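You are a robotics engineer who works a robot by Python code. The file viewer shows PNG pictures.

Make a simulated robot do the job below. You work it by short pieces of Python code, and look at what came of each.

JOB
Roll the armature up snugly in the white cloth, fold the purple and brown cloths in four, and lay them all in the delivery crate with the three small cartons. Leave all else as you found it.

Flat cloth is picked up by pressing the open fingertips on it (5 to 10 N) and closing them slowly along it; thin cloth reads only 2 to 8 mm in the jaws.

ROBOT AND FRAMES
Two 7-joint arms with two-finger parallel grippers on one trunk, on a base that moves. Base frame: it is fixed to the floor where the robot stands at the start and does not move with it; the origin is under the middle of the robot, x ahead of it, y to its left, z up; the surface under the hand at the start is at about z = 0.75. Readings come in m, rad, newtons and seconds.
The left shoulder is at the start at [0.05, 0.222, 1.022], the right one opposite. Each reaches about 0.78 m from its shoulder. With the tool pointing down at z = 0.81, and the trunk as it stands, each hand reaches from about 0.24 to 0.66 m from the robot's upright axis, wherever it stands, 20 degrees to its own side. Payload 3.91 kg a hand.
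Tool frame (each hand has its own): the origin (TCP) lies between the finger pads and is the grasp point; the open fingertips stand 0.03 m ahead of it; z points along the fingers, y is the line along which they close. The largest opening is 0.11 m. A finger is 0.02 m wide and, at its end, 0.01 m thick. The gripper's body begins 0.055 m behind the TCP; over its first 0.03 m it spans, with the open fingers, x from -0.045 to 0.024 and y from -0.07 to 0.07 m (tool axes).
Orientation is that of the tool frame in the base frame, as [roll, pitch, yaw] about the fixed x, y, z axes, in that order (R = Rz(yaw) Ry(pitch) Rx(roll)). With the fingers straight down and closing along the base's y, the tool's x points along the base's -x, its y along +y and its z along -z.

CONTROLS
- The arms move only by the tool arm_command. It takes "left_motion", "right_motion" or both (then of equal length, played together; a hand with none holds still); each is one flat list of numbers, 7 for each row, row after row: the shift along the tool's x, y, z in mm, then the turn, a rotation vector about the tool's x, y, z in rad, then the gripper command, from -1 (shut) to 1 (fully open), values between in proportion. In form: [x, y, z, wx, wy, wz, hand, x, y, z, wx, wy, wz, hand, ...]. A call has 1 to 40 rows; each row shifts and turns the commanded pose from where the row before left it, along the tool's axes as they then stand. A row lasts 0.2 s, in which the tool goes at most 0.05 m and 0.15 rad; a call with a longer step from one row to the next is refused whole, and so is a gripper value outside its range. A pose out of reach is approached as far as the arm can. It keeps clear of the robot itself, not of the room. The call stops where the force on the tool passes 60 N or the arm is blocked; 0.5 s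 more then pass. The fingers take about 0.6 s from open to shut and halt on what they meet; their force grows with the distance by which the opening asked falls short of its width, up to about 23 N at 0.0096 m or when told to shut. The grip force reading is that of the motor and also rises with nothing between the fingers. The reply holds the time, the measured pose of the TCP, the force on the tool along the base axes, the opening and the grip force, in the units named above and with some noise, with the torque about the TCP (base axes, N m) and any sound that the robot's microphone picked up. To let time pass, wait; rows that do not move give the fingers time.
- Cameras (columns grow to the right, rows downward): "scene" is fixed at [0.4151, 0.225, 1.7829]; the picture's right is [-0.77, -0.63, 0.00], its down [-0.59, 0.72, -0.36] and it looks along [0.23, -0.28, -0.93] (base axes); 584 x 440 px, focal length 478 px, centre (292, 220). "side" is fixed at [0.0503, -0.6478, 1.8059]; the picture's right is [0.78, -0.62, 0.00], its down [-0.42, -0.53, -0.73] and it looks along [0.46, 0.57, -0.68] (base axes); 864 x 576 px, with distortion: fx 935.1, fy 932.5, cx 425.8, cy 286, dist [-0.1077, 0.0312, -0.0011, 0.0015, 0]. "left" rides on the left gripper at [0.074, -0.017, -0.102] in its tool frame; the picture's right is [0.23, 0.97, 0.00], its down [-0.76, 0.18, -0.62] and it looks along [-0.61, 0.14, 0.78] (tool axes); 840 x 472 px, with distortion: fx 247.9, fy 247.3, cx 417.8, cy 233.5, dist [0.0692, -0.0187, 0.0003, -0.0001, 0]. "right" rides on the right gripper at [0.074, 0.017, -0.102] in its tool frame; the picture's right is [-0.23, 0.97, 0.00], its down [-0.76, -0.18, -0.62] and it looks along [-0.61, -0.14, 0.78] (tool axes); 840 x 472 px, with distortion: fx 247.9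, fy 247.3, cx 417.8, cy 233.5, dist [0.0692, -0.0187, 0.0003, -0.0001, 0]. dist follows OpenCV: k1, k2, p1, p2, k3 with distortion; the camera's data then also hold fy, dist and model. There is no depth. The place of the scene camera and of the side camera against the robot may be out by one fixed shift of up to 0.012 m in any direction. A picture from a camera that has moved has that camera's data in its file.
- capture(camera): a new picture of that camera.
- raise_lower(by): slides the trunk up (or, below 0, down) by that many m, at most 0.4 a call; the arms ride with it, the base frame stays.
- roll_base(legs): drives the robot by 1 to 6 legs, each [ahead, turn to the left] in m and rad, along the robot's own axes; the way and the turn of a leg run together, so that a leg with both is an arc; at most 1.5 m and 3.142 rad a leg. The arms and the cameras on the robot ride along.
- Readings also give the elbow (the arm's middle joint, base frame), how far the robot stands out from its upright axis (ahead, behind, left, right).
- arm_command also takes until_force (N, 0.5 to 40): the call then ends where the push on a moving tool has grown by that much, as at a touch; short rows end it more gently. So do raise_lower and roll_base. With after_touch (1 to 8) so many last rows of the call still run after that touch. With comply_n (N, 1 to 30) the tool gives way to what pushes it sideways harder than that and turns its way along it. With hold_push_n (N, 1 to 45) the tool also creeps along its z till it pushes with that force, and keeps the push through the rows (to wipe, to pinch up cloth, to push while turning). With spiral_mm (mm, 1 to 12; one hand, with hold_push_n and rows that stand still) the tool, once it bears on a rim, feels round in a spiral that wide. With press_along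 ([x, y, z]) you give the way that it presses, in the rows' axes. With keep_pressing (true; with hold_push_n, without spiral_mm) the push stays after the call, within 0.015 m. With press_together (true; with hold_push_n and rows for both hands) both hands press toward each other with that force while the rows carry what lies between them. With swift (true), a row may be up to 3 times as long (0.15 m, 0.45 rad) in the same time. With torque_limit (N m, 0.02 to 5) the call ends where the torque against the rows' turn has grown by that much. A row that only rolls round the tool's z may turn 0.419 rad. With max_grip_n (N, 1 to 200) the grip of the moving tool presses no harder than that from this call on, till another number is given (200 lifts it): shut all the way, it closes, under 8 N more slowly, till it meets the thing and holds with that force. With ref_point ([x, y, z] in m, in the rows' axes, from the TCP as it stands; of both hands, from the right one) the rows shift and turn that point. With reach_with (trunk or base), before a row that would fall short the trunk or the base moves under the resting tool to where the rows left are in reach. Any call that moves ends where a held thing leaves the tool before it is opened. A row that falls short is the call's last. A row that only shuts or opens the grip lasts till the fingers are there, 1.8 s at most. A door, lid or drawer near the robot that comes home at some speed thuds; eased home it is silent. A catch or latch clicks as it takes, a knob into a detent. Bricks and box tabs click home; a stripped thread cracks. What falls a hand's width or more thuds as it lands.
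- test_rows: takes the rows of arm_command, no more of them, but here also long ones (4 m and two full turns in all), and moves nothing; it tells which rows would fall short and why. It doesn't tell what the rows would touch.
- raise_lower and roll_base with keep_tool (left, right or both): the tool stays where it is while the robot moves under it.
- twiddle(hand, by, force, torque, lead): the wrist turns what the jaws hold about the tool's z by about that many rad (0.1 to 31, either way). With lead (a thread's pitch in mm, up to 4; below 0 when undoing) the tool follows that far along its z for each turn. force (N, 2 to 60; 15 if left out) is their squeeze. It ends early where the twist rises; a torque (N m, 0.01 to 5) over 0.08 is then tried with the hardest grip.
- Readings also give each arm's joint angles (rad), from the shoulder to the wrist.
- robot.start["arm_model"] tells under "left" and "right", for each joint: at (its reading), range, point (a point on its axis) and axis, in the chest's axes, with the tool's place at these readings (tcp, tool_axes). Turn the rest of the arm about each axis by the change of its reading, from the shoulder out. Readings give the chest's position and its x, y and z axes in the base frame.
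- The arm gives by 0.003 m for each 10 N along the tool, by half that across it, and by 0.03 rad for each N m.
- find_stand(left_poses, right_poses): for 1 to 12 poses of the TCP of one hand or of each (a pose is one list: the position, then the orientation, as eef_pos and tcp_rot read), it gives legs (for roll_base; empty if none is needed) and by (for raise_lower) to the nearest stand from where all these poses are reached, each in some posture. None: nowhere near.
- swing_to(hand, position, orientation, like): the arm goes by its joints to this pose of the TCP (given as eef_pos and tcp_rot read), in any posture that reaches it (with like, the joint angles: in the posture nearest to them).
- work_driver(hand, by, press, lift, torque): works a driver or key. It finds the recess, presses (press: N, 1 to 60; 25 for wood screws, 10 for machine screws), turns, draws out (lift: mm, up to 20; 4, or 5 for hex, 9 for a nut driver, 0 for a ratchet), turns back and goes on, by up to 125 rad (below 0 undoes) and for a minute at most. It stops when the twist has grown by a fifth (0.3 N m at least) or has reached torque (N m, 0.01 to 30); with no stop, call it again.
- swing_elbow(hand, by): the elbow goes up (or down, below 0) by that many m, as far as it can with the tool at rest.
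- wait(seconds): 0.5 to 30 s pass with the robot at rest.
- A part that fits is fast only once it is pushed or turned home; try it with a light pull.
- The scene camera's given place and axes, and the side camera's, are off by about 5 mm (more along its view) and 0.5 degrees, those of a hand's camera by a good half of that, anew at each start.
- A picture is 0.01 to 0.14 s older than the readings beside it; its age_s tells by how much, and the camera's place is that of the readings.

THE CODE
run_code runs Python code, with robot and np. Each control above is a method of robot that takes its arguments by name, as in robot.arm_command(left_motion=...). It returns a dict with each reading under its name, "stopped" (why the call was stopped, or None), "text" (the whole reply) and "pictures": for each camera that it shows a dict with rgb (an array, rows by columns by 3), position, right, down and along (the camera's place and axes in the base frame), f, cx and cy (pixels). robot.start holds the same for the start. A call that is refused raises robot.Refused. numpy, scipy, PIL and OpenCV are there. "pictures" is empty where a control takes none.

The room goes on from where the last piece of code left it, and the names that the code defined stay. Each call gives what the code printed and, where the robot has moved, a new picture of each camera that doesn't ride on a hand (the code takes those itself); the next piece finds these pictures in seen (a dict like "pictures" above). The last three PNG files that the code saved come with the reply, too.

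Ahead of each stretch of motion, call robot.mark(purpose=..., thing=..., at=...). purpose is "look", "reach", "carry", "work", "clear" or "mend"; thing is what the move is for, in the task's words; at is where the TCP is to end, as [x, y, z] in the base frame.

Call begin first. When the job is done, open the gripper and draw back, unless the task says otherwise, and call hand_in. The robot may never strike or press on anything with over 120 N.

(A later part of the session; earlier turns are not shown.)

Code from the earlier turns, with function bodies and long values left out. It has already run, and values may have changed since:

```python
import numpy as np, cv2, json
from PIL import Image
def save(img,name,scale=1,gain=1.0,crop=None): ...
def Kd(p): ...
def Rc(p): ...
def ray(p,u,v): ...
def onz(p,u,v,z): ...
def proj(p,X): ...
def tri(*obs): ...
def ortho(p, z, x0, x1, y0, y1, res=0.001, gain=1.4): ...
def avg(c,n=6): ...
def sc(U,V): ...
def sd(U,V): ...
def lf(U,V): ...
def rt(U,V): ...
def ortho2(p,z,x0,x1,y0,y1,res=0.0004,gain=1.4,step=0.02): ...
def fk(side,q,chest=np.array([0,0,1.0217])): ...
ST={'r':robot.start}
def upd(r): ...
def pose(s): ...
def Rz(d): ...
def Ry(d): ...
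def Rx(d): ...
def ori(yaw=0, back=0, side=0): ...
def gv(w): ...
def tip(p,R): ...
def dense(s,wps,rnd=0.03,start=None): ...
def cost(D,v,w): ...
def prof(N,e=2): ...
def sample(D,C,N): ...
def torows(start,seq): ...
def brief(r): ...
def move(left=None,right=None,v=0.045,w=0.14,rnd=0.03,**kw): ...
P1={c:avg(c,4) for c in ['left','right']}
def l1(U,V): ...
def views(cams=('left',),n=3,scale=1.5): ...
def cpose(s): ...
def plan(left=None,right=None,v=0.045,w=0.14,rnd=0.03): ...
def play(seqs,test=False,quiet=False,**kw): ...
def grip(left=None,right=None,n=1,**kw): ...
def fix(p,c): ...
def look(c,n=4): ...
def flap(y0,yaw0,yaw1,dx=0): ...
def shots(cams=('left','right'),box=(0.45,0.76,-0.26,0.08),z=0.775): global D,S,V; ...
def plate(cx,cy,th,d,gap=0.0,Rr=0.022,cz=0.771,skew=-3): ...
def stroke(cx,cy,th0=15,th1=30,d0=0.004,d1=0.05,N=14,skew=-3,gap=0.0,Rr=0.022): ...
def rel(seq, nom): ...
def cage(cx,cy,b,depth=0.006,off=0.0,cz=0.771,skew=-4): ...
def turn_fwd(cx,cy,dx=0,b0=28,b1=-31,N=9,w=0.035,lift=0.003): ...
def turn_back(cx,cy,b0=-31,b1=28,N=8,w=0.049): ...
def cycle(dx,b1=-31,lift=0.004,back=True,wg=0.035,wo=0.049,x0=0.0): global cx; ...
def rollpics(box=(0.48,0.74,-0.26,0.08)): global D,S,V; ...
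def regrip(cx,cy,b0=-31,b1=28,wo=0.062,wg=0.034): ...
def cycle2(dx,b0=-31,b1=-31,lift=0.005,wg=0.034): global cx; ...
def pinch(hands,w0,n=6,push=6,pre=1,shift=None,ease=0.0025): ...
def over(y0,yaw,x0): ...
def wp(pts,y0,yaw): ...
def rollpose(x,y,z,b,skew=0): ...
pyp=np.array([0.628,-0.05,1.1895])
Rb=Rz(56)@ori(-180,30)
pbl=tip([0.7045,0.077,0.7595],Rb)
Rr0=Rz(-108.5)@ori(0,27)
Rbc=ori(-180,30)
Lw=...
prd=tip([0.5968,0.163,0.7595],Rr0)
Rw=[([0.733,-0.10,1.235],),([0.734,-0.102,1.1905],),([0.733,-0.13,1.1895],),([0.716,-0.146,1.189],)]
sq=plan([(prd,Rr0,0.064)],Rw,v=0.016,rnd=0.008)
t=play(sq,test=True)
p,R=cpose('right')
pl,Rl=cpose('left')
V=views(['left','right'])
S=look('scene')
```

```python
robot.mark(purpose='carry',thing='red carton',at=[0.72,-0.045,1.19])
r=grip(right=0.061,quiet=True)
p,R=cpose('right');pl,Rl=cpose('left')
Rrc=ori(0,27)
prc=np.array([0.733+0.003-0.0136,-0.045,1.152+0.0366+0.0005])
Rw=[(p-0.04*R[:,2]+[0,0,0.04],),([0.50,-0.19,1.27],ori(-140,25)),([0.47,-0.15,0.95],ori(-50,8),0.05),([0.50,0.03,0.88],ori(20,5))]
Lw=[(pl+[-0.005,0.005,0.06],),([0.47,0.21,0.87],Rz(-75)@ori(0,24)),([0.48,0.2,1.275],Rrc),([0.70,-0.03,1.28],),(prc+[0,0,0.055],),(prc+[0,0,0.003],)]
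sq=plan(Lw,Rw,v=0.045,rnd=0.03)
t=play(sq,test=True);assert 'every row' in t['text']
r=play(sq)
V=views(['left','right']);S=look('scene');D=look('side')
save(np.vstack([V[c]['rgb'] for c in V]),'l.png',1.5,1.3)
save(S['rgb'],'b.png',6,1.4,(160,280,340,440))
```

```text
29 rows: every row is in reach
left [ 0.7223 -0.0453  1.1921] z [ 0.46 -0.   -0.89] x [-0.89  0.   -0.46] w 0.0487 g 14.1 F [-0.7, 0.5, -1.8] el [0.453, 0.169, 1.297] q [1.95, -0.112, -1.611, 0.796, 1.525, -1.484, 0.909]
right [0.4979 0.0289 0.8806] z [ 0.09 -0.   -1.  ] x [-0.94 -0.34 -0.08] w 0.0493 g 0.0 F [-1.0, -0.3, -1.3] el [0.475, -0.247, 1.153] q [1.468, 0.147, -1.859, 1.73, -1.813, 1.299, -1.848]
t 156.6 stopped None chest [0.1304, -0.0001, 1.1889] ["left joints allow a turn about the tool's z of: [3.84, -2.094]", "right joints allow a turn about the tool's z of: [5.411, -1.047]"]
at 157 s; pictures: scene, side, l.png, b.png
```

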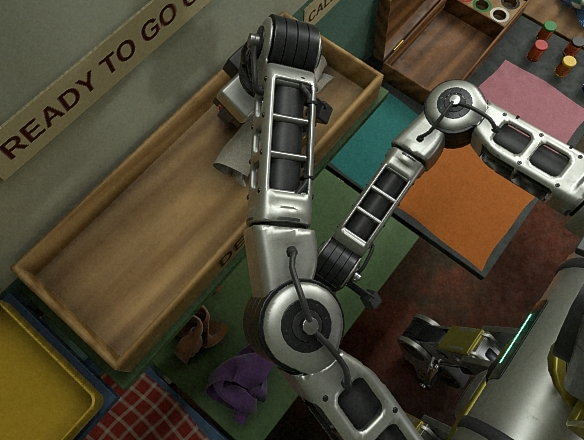

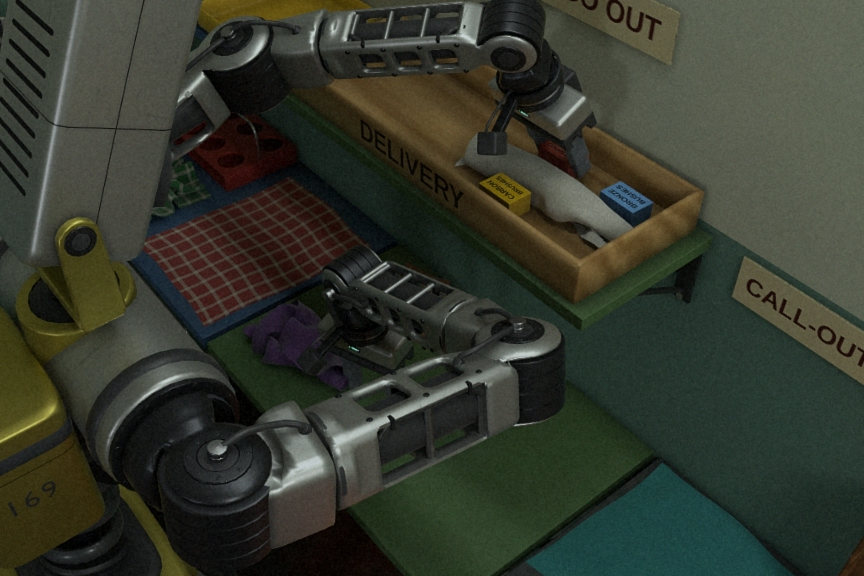

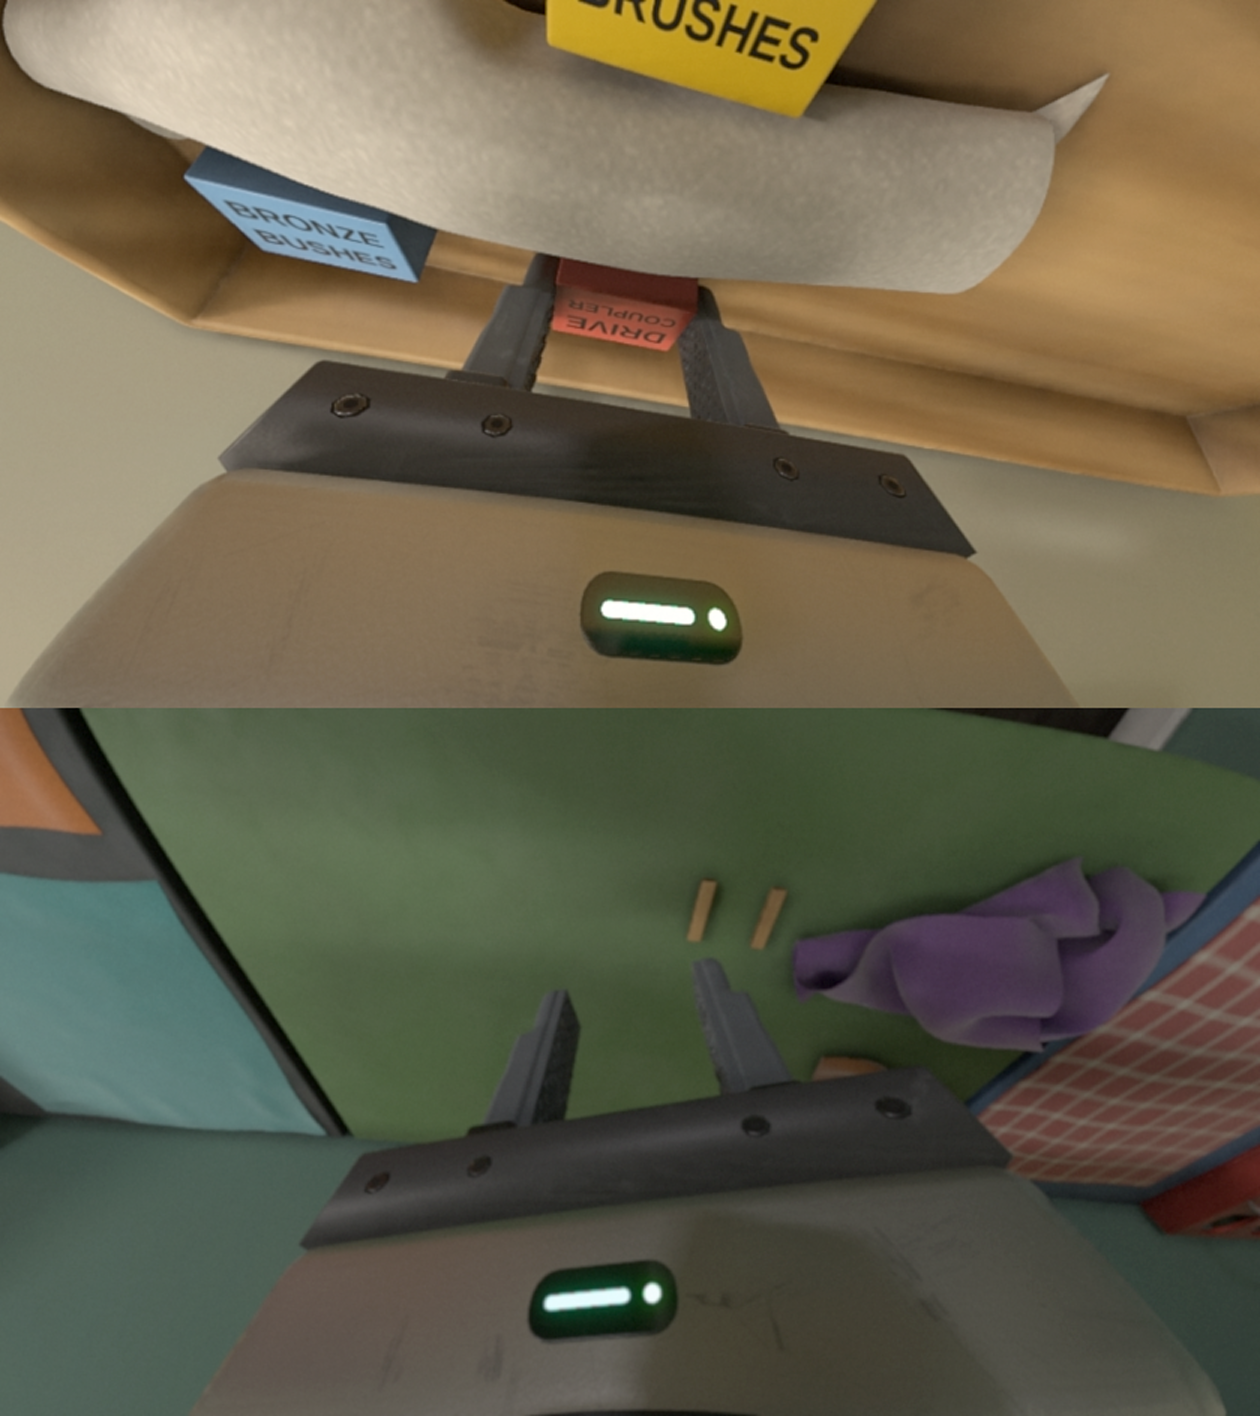

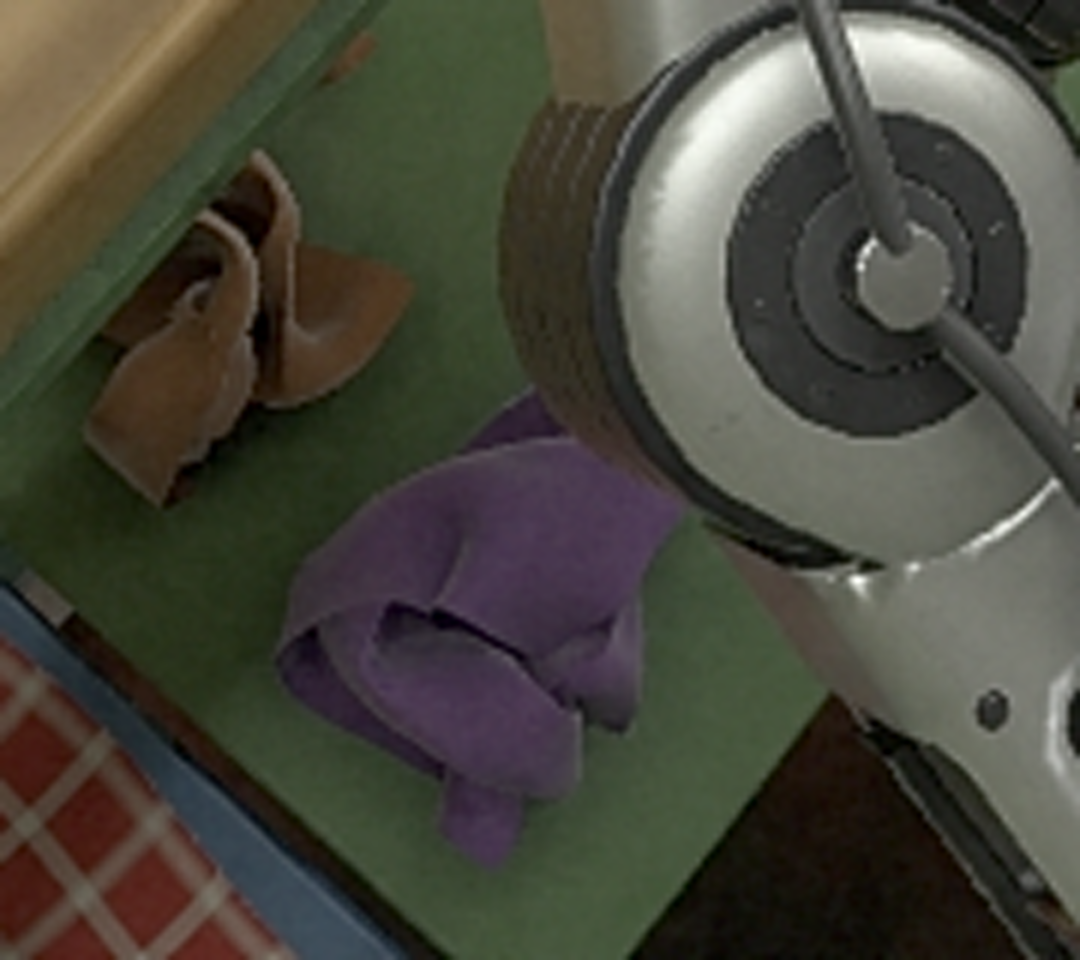

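```python
r=move(left=[(prc+[-0.002,0,-0.0003],)],v=0.01,quiet=True)
robot.mark(purpose='clear',thing='red carton',at=[0.69,-0.04,1.27])
r=grip(left=0.064,quiet=True)
p,R=cpose('left')
Lw=[(p-0.03*R[:,2]+[0,0,0.055],),([0.49,0.2,1.275],ori(-5,22)),([0.47,0.28,1.0],ori(-20,5),0.05),([0.51,0.27,0.87],ori(-30,0))]
sq=plan(Lw,None,v=0.045,rnd=0.03)
t=play(sq,test=True);assert 'every row' in t['text']
robot.mark(purpose='reach',thing='purple cloth',at=[0.51,0.27,0.87])
r=play(sq)
VP=views(['left','right'],6);S=look('scene');D=look('side')
save(VP['left']['rgb'],'l.png',3,1.6,(200,0,680,290))
save(S['rgb'],'b.png',3,1.3,(100,0,420,300))
Image.fromarray(np.hstack([ortho2(p,0.76,0.42,0.6,0.1,0.35,0.0004,1.7) for p in (VP['left'],P1['left'])])).save('a.png')
```

```text
20 rows: every row is in reach
left [0.5102 0.2704 0.8693] z [ 0.  0. -1.] x [-0.86  0.5  -0.  ] w 0.0516 g 0.0 F [-0.7, -0.1, 0.2] el [0.339, 0.474, 1.17] q [1.497, 1.07, -1.937, 1.969, 1.358, -1.192, 0.419]
right [0.498  0.0288 0.8809] z [ 0.09 -0.   -1.  ] x [-0.94 -0.34 -0.08] w 0.0493 g 0.0 F [-0.2, -1.9, -1.2] el [0.475, -0.247, 1.153] q [1.468, 0.148, -1.859, 1.731, -1.815, 1.299, -1.847]
t 162.0 stopped None chest [0.1304, -0.0, 1.1889] ["left joints allow a turn about the tool's z of: [3.316, -2.618]"]
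at 162 s; pictures: scene, side, l.png, b.png, a.png
```

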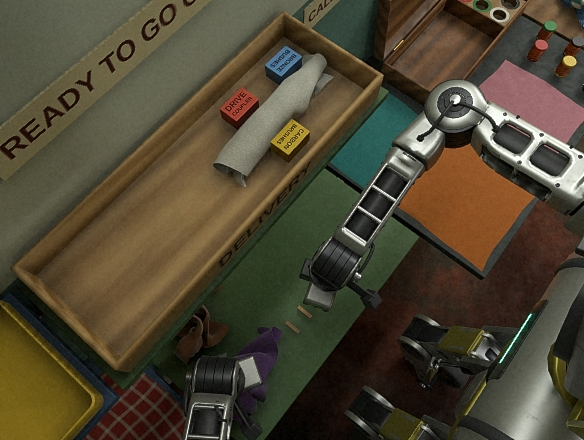

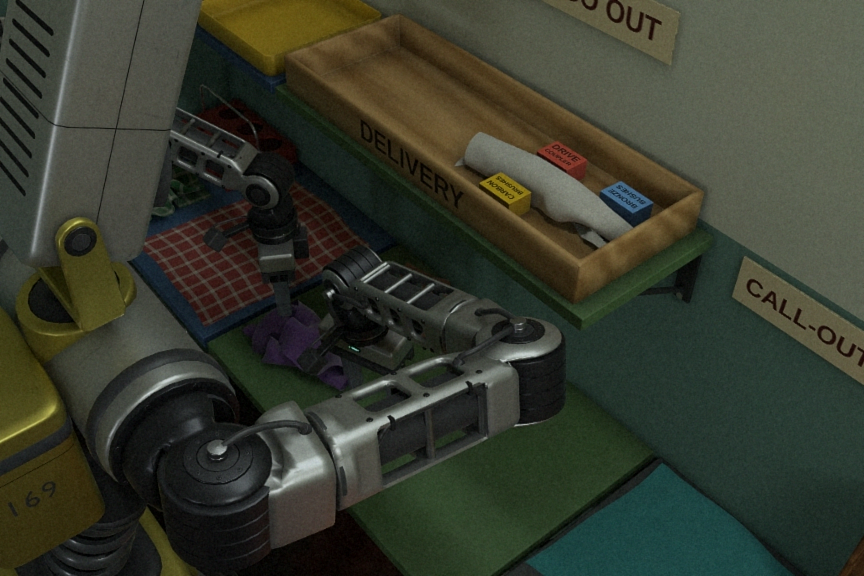

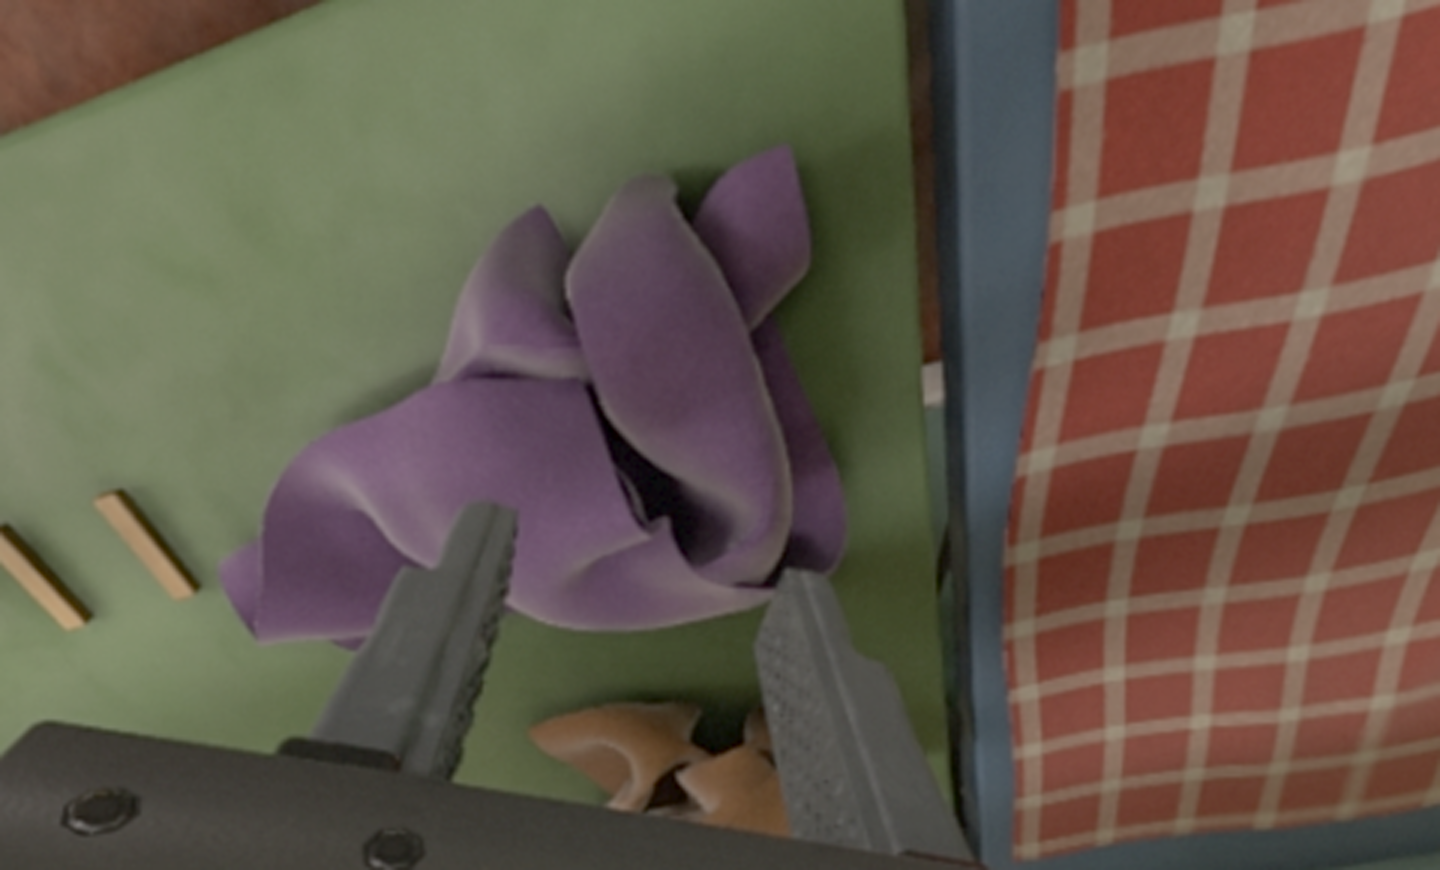

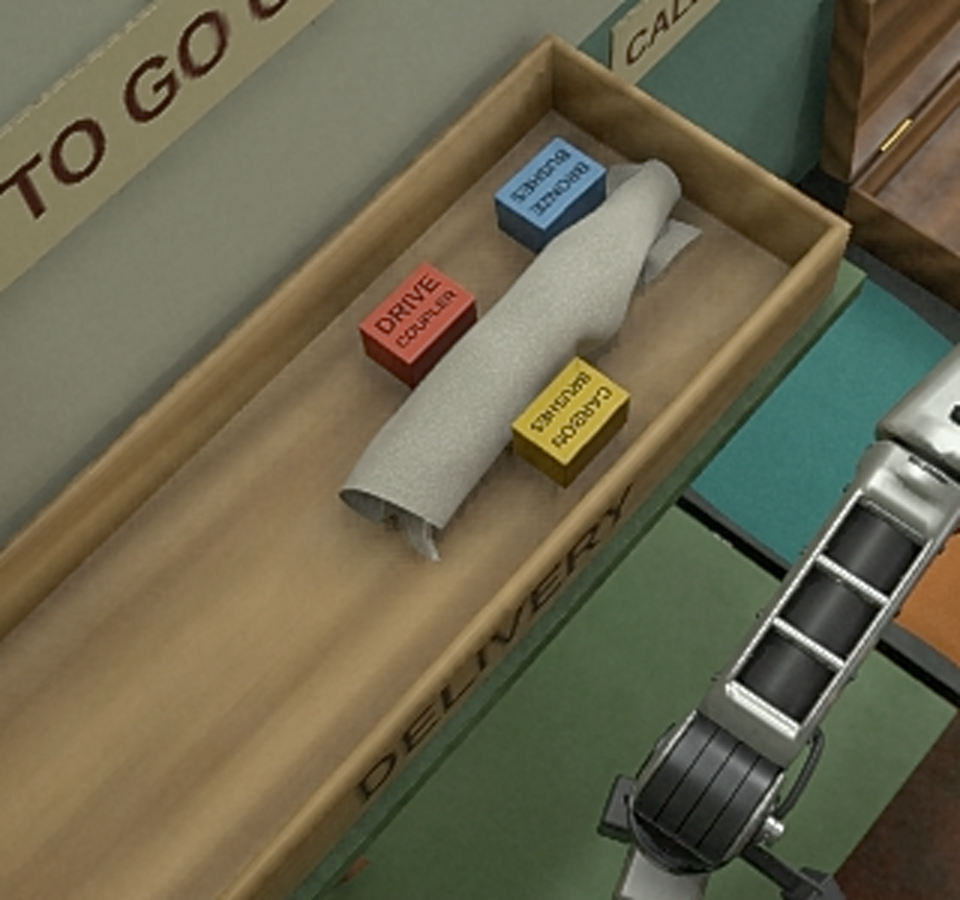

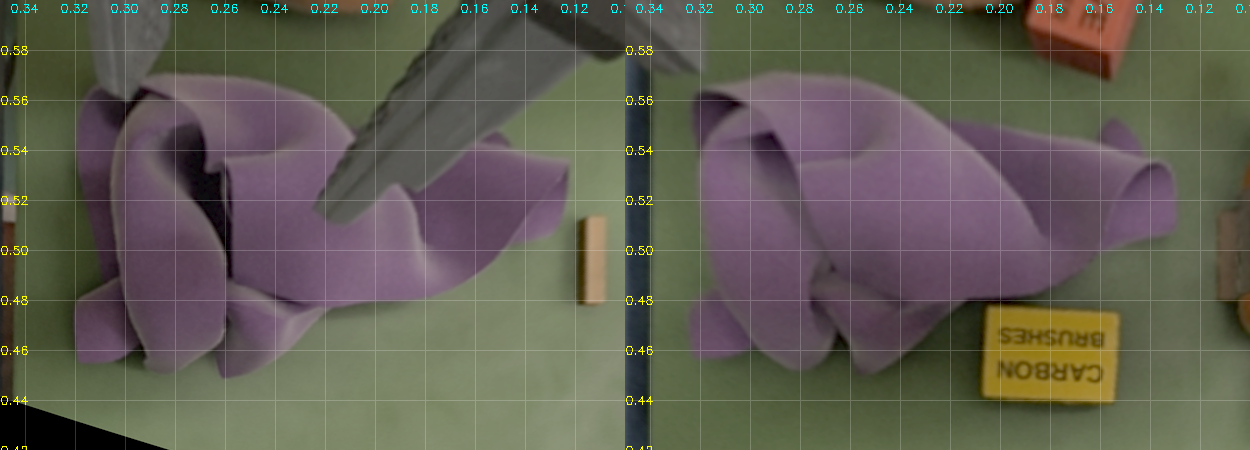

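```python
def vl(U,Vv): return (VP['left'],200+(U+.5)/3-.5,(Vv+.5)/3-.5)
print('B',tri(vl(790,147),l1(833,171)))
print('C',tri(vl(541,206),l1(753,140)))
print('overhang tip',tri(vl(670,177),l1(790,152)))
print('cone top',tri(vl(257,640),l1(577,218)))
save(VP['right']['rgb'],'l.png',4.5,1.7,(510,80,830,250))
save(P1['left']['rgb'],'b.png',6,1.5,(365,75,575,210))
Image.fromarray(np.hstack([ortho2(p,0.752,0.43,0.53,0.23,0.34,0.0002,1.7,0.01) for p in (VP['left'],P1['left'])])).save('a.png')
```

```text
B (array([0.4561, 0.3182, 0.7664]), [0.0008, 0.0008])
C (array([0.4515, 0.2591, 0.7454]), [0.0013, 0.0013])
overhang tip (array([0.4545, 0.2918, 0.7415]), [0.0002, 0.0002])
cone top (array([0.5262, 0.1392, 0.7806]), [0.0011, 0.0011])
at 162 s; pictures: l.png, b.png, a.png
```

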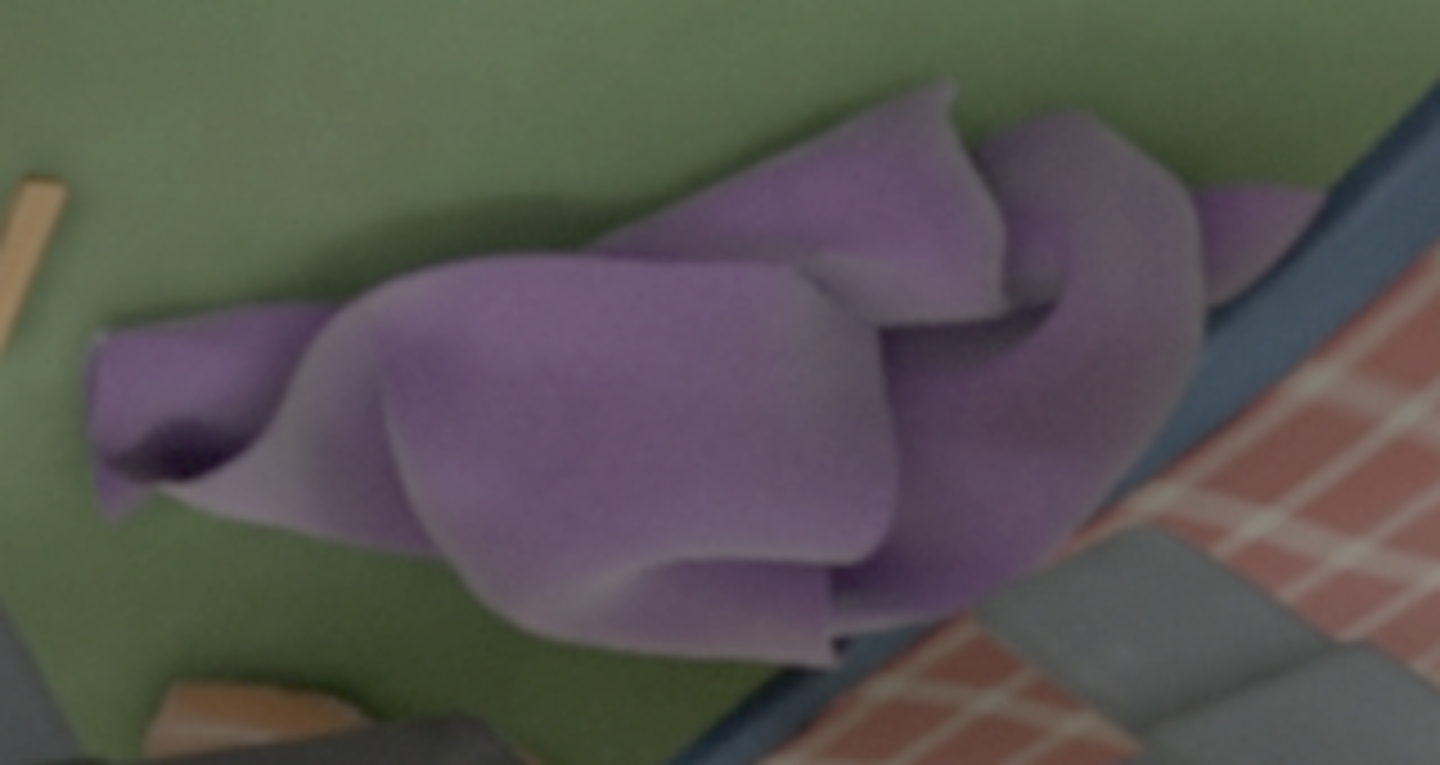

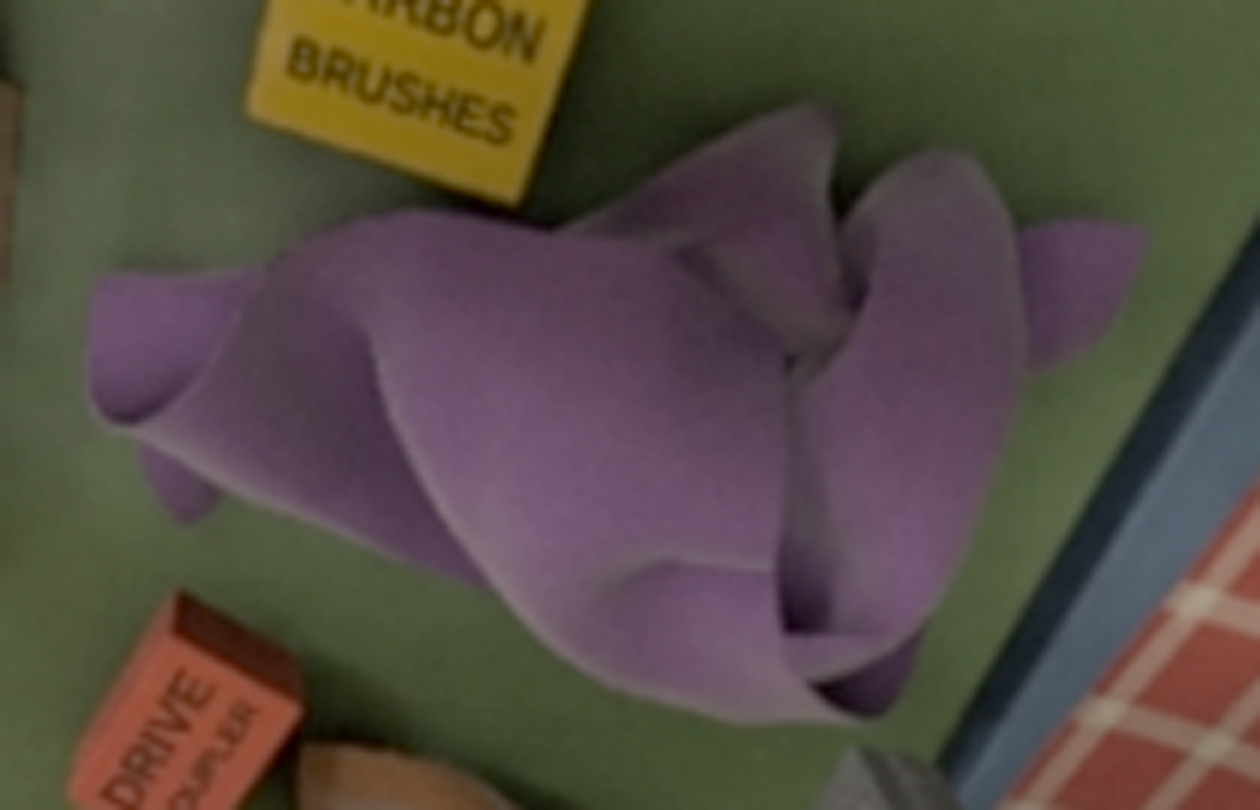

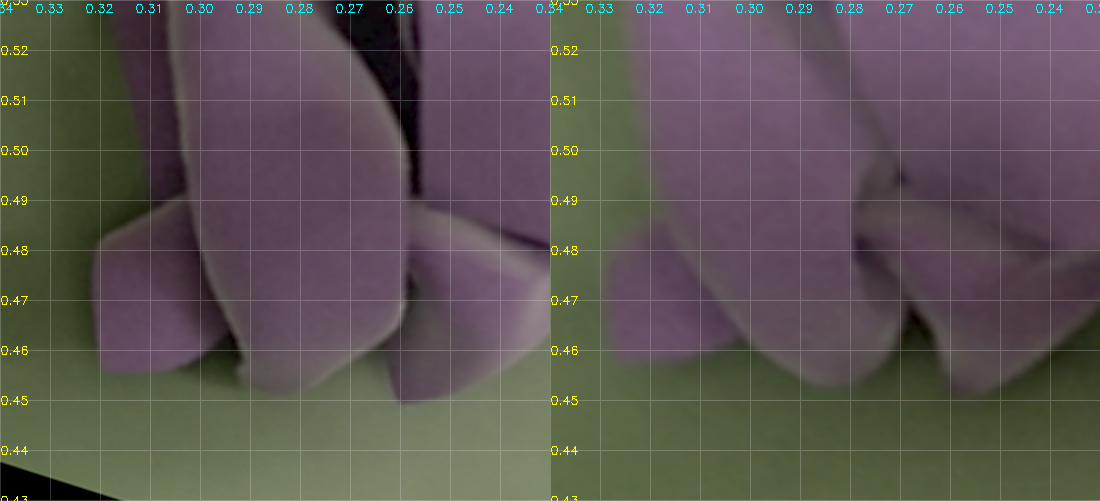

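```python
pB=np.array([0.469,0.312,0.7825])
robot.mark(purpose='reach',thing='purple cloth',at=list(pB))
r=move(left=[(pB+[0,0.002,0.045],ori(-76),0.042),(pB,)],v=0.025,rnd=0.012,quiet=True)
Va=views(['left'])
p,R=cpose('left')
r=play({'left':[(p,R,w) for w in(0.032,0.022,0.012,0.0,0.0,0.0)]})
V=views(['left'])
save(np.hstack([Va['left']['rgb'][60:300,290:550],V['left']['rgb'][60:300,290:550]]),'l.png',3,1.6)
```

```text
left [0.4692 0.3127 0.7825] z [ 0. -0. -1.] x [-0.24  0.97 -0.  ] w 0.002 g 22.8 F [0.3, 2.9, 0.1] el [0.317, 0.484, 1.148] q [1.356, 1.133, -2.096, 1.908, 1.189, -0.937, -0.4]
right [0.498  0.0287 0.8808] z [ 0.09 -0.   -1.  ] x [-0.94 -0.34 -0.08] w 0.0493 g 0.1 F [0.2, -1.8, -1.4] el [0.475, -0.247, 1.153] q [1.47, 0.148, -1.857, 1.733, -1.813, 1.3, -1.847]
t 166.8 stopped None chest [0.1304, -0.0, 1.1883] ["left joints allow a turn about the tool's z of: [2.618, -3.491]"]
at 167 s; pictures: scene, side, l.png
```

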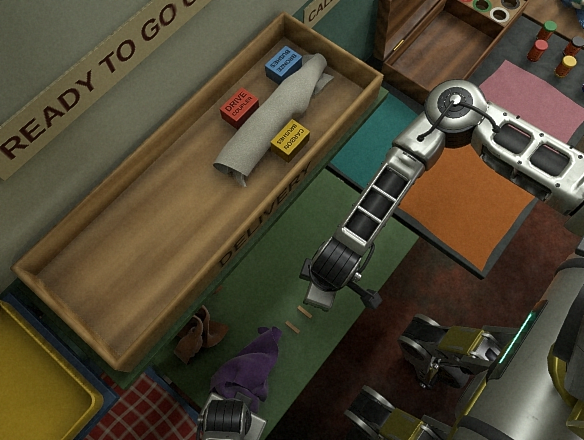

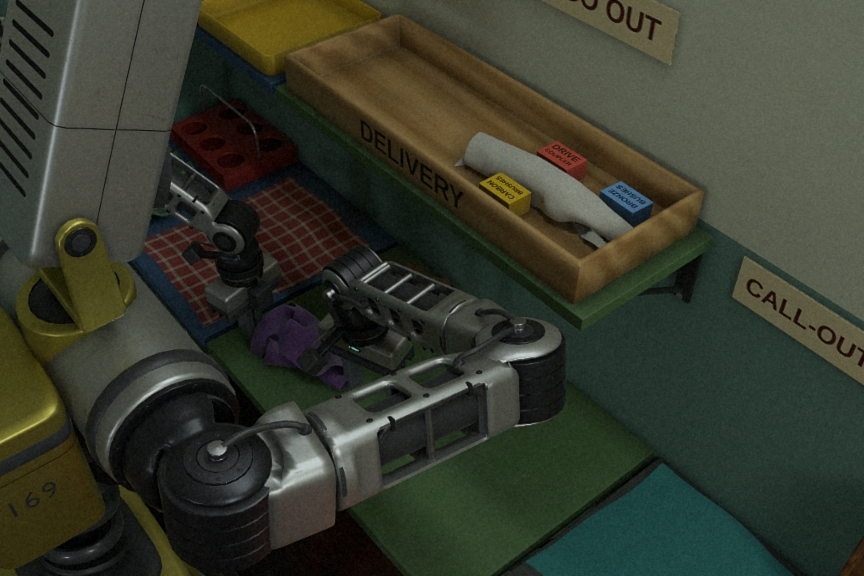

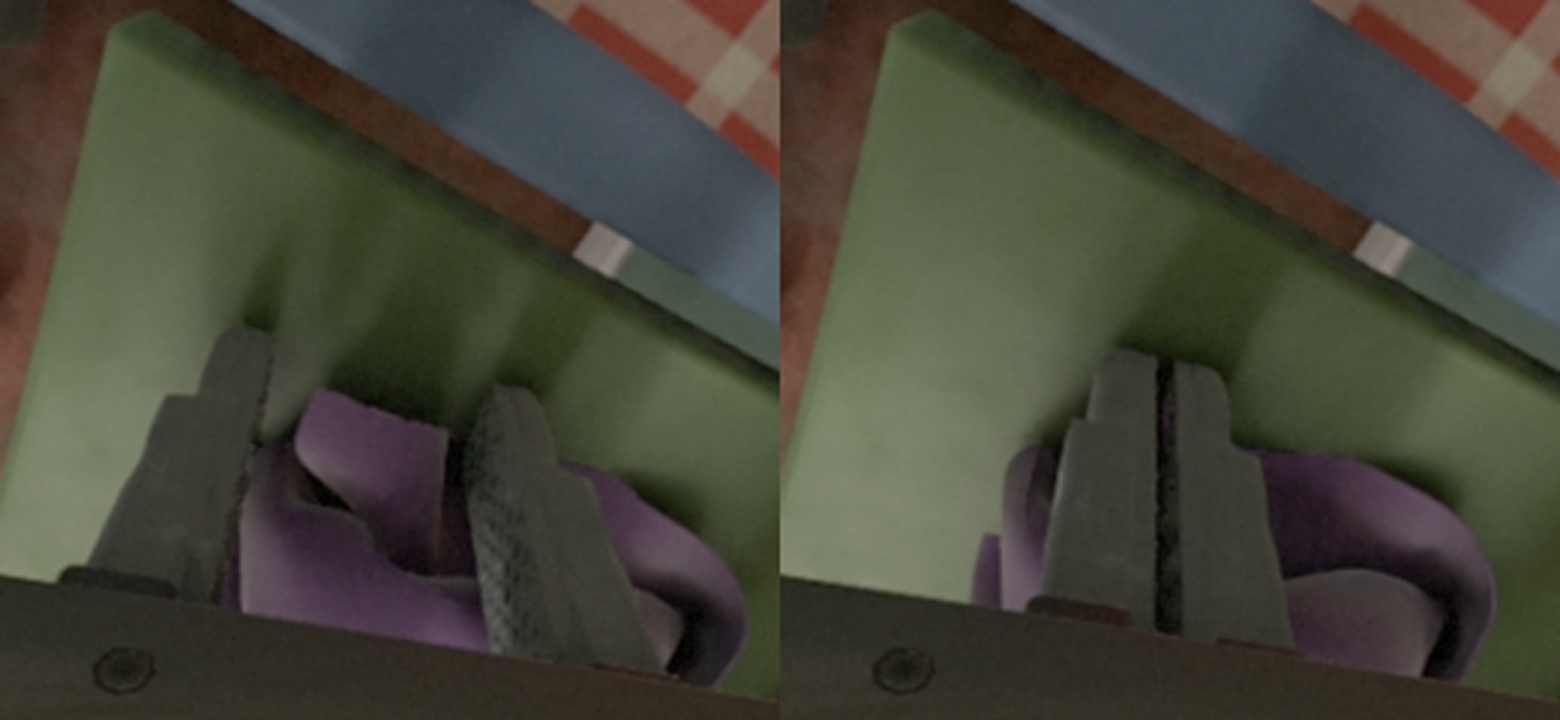

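```python
shots(box=(0.40,0.80,0.0,0.40),z=0.755)
save(np.hstack([cv2.resize(S['rgb'],(765,576)),D['rgb']]),'s.png',1,1.3)
brief(ST['r'])
```

```text
left [0.4692 0.3127 0.7825] z [ 0. -0. -1.] x [-0.24  0.97 -0.  ] w 0.002 g 22.8 F [0.3, 2.9, 0.1] el [0.317, 0.484, 1.148] q [1.356, 1.133, -2.096, 1.908, 1.189, -0.937, -0.4]
right [0.498  0.0287 0.8808] z [ 0.09 -0.   -1.  ] x [-0.94 -0.34 -0.08] w 0.0493 g 0.1 F [0.2, -1.8, -1.4] el [0.475, -0.247, 1.153] q [1.47, 0.148, -1.857, 1.733, -1.813, 1.3, -1.847]
t 166.8 stopped None chest [0.1304, -0.0, 1.1883] ["left joints allow a turn about the tool's z of: [2.618, -3.491]"]
at 167 s; pictures: l.png, a.png, s.png
```

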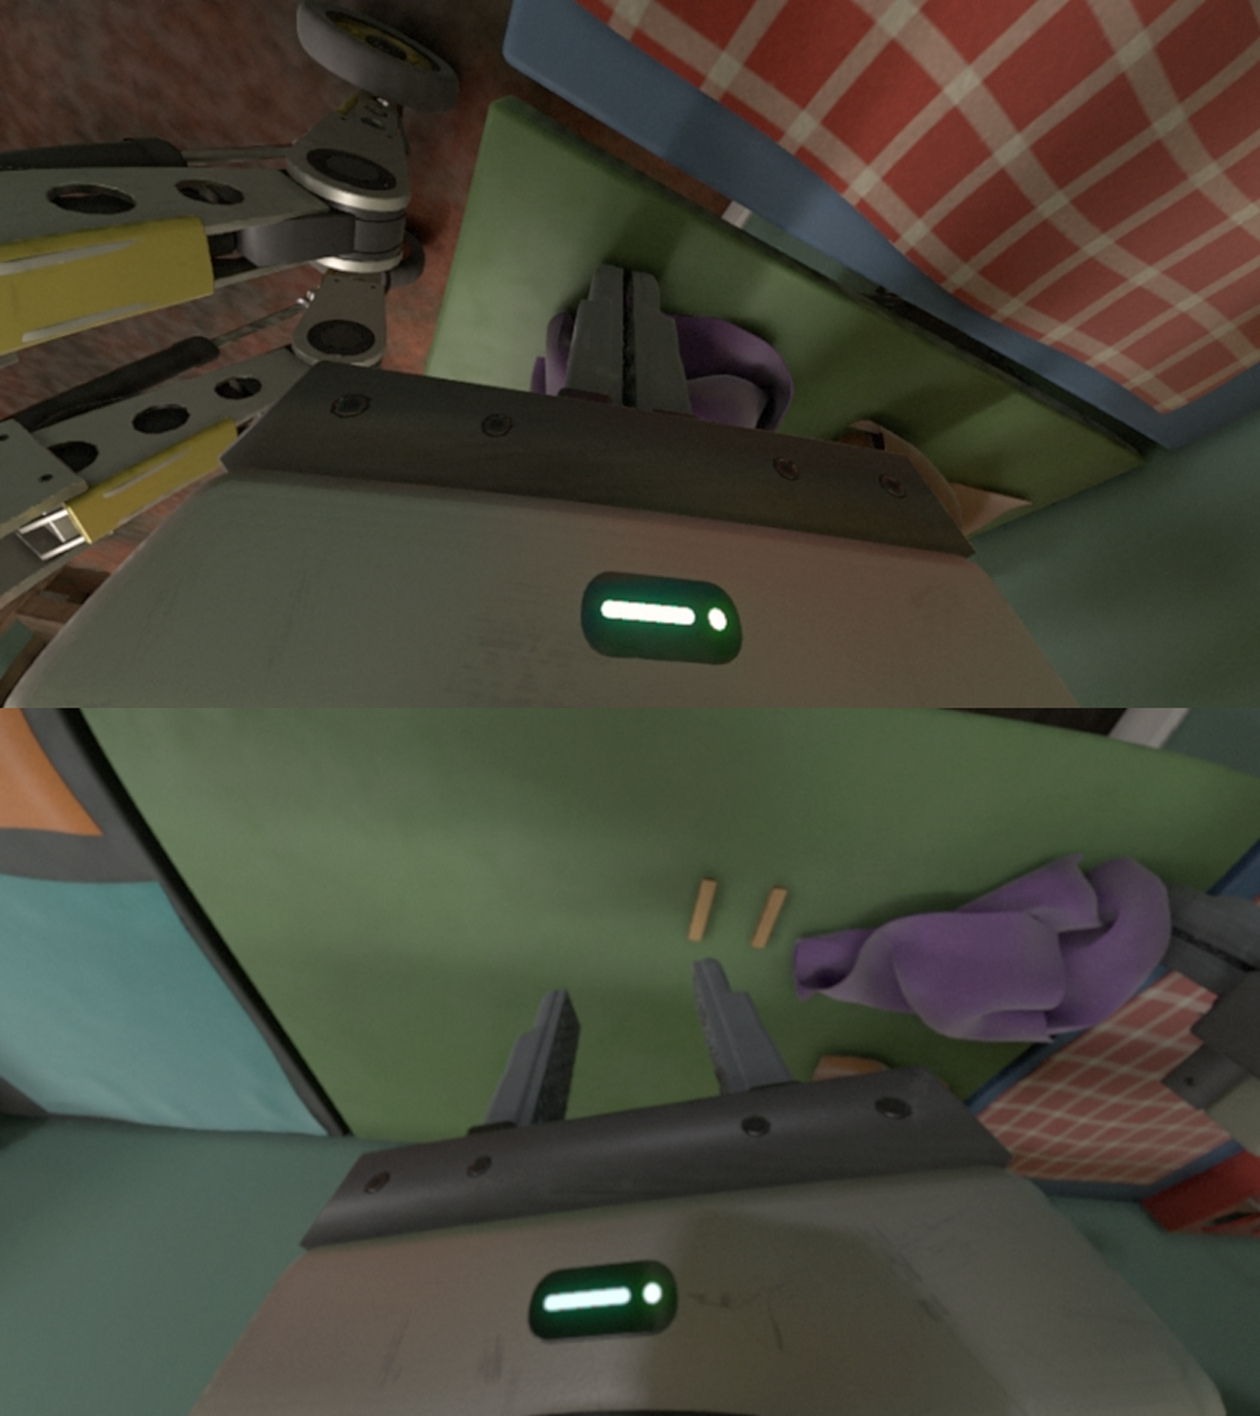

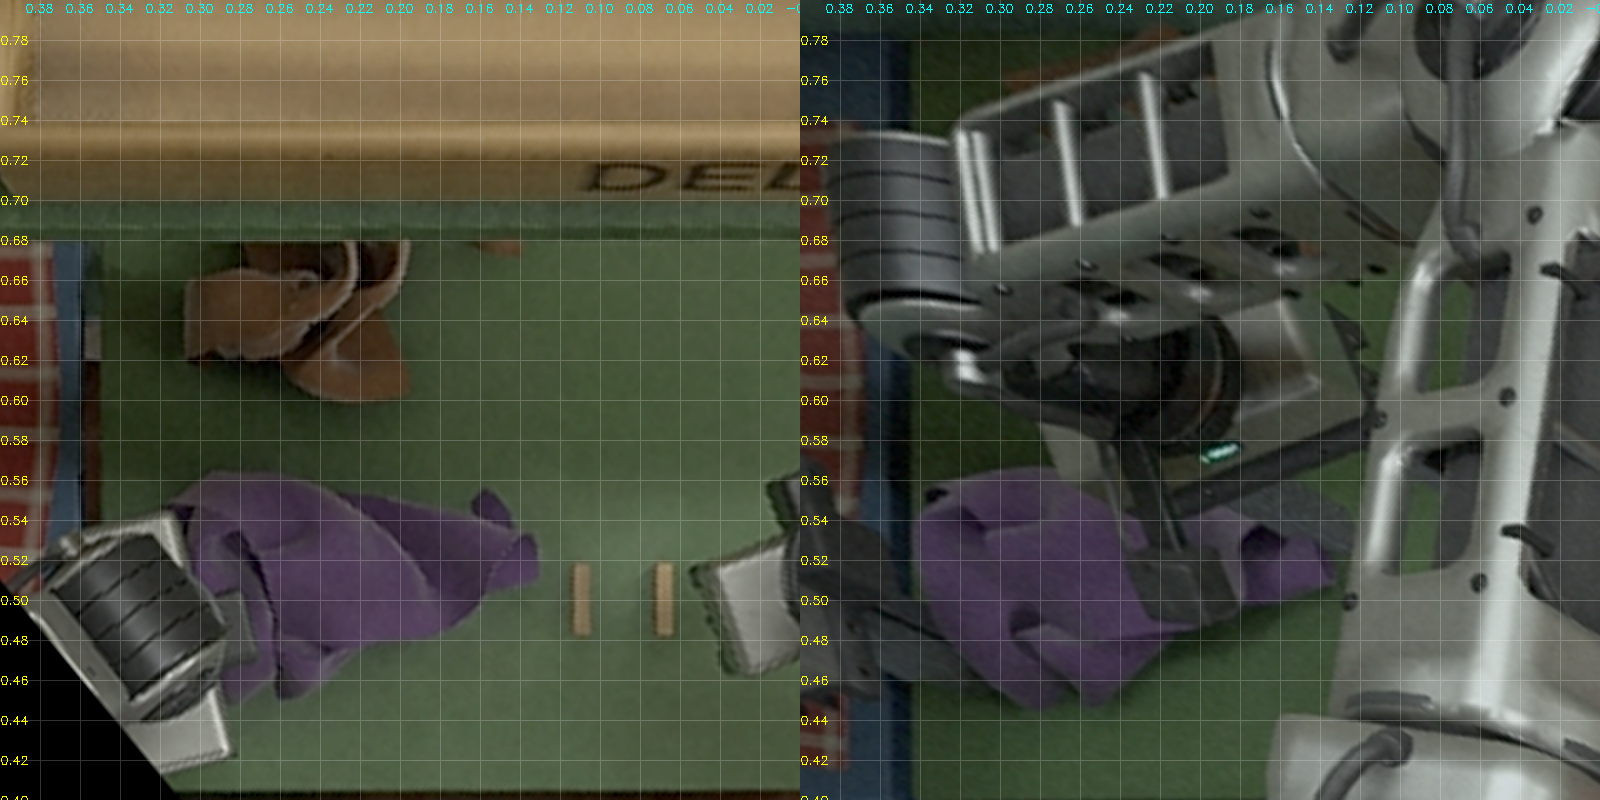

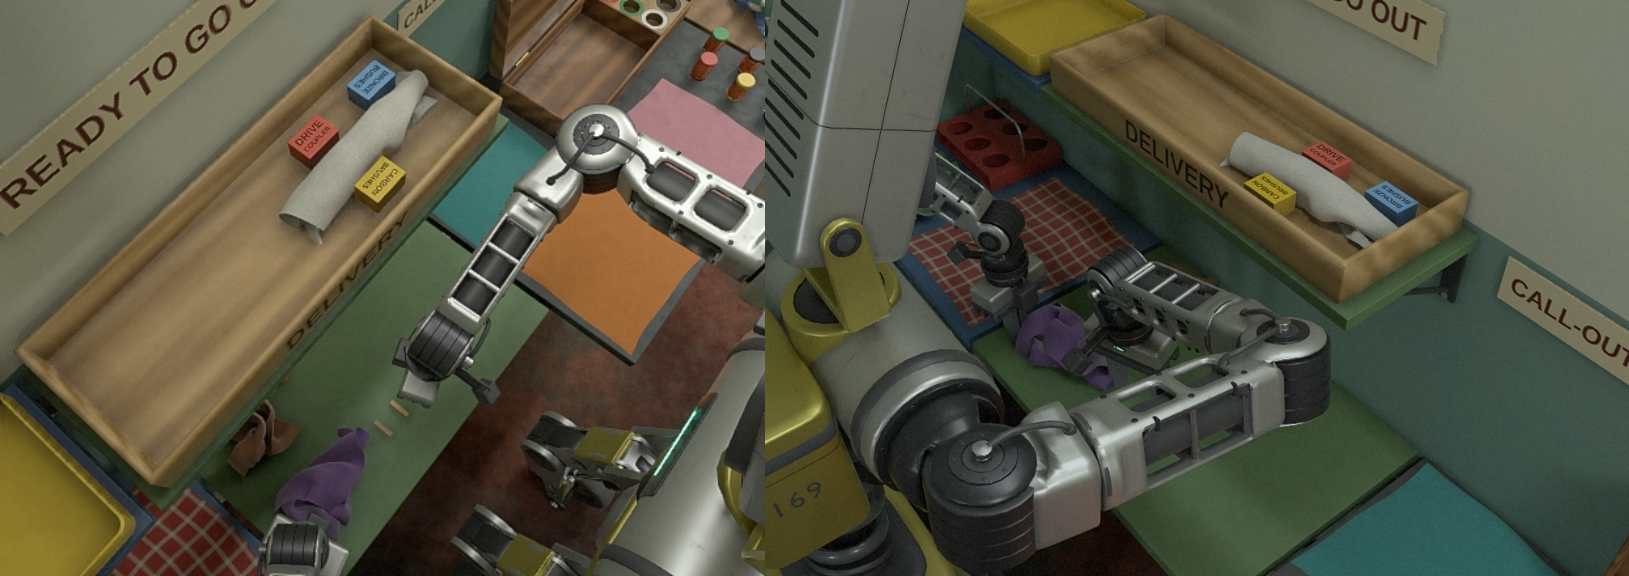

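```python
Lw=[((0.469,0.305,0.83),ori(-76),0.0),((0.475,0.22,1.0),ori(-84),0.0),((0.475,0.19,1.13),ori(-90),0.0)]
sq=plan(left=Lw,v=0.035)
t=play(sq,test=True)
if 'every row' in t['text']:
    robot.mark(purpose='work',thing='purple cloth',at=[0.475,0.19,1.13])
    play(sq)
    shots(box=(0.40,0.80,0.0,0.40),z=0.755)
    save(np.hstack([cv2.resize(S['rgb'],(765,576)),D['rgb']]),'s.png',1,1.3)
```

```text
13 rows: every row is in reach
left [0.4743 0.1901 1.1308] z [ 0.  0. -1.] x [0. 1. 0.] w 0.002 g 23.2 F [-0.8, 0.1, -1.5] el [0.356, 0.449, 1.273] q [2.019, 0.929, -1.606, 2.112, 1.97, -1.71, -0.368]
right [0.498  0.0288 0.8808] z [ 0.09 -0.   -1.  ] x [-0.94 -0.34 -0.08] w 0.0493 g 0.0 F [0.2, -3.0, -3.6] el [0.475, -0.247, 1.153] q [1.466, 0.148, -1.859, 1.73, -1.817, 1.299, -1.847]
t 170.0 stopped None chest [0.1304, -0.0, 1.1897] ["left joints allow a turn about the tool's z of: [2.618, -3.491]"]
at 171 s; pictures: scene, side, l.png, a.png, s.png
```

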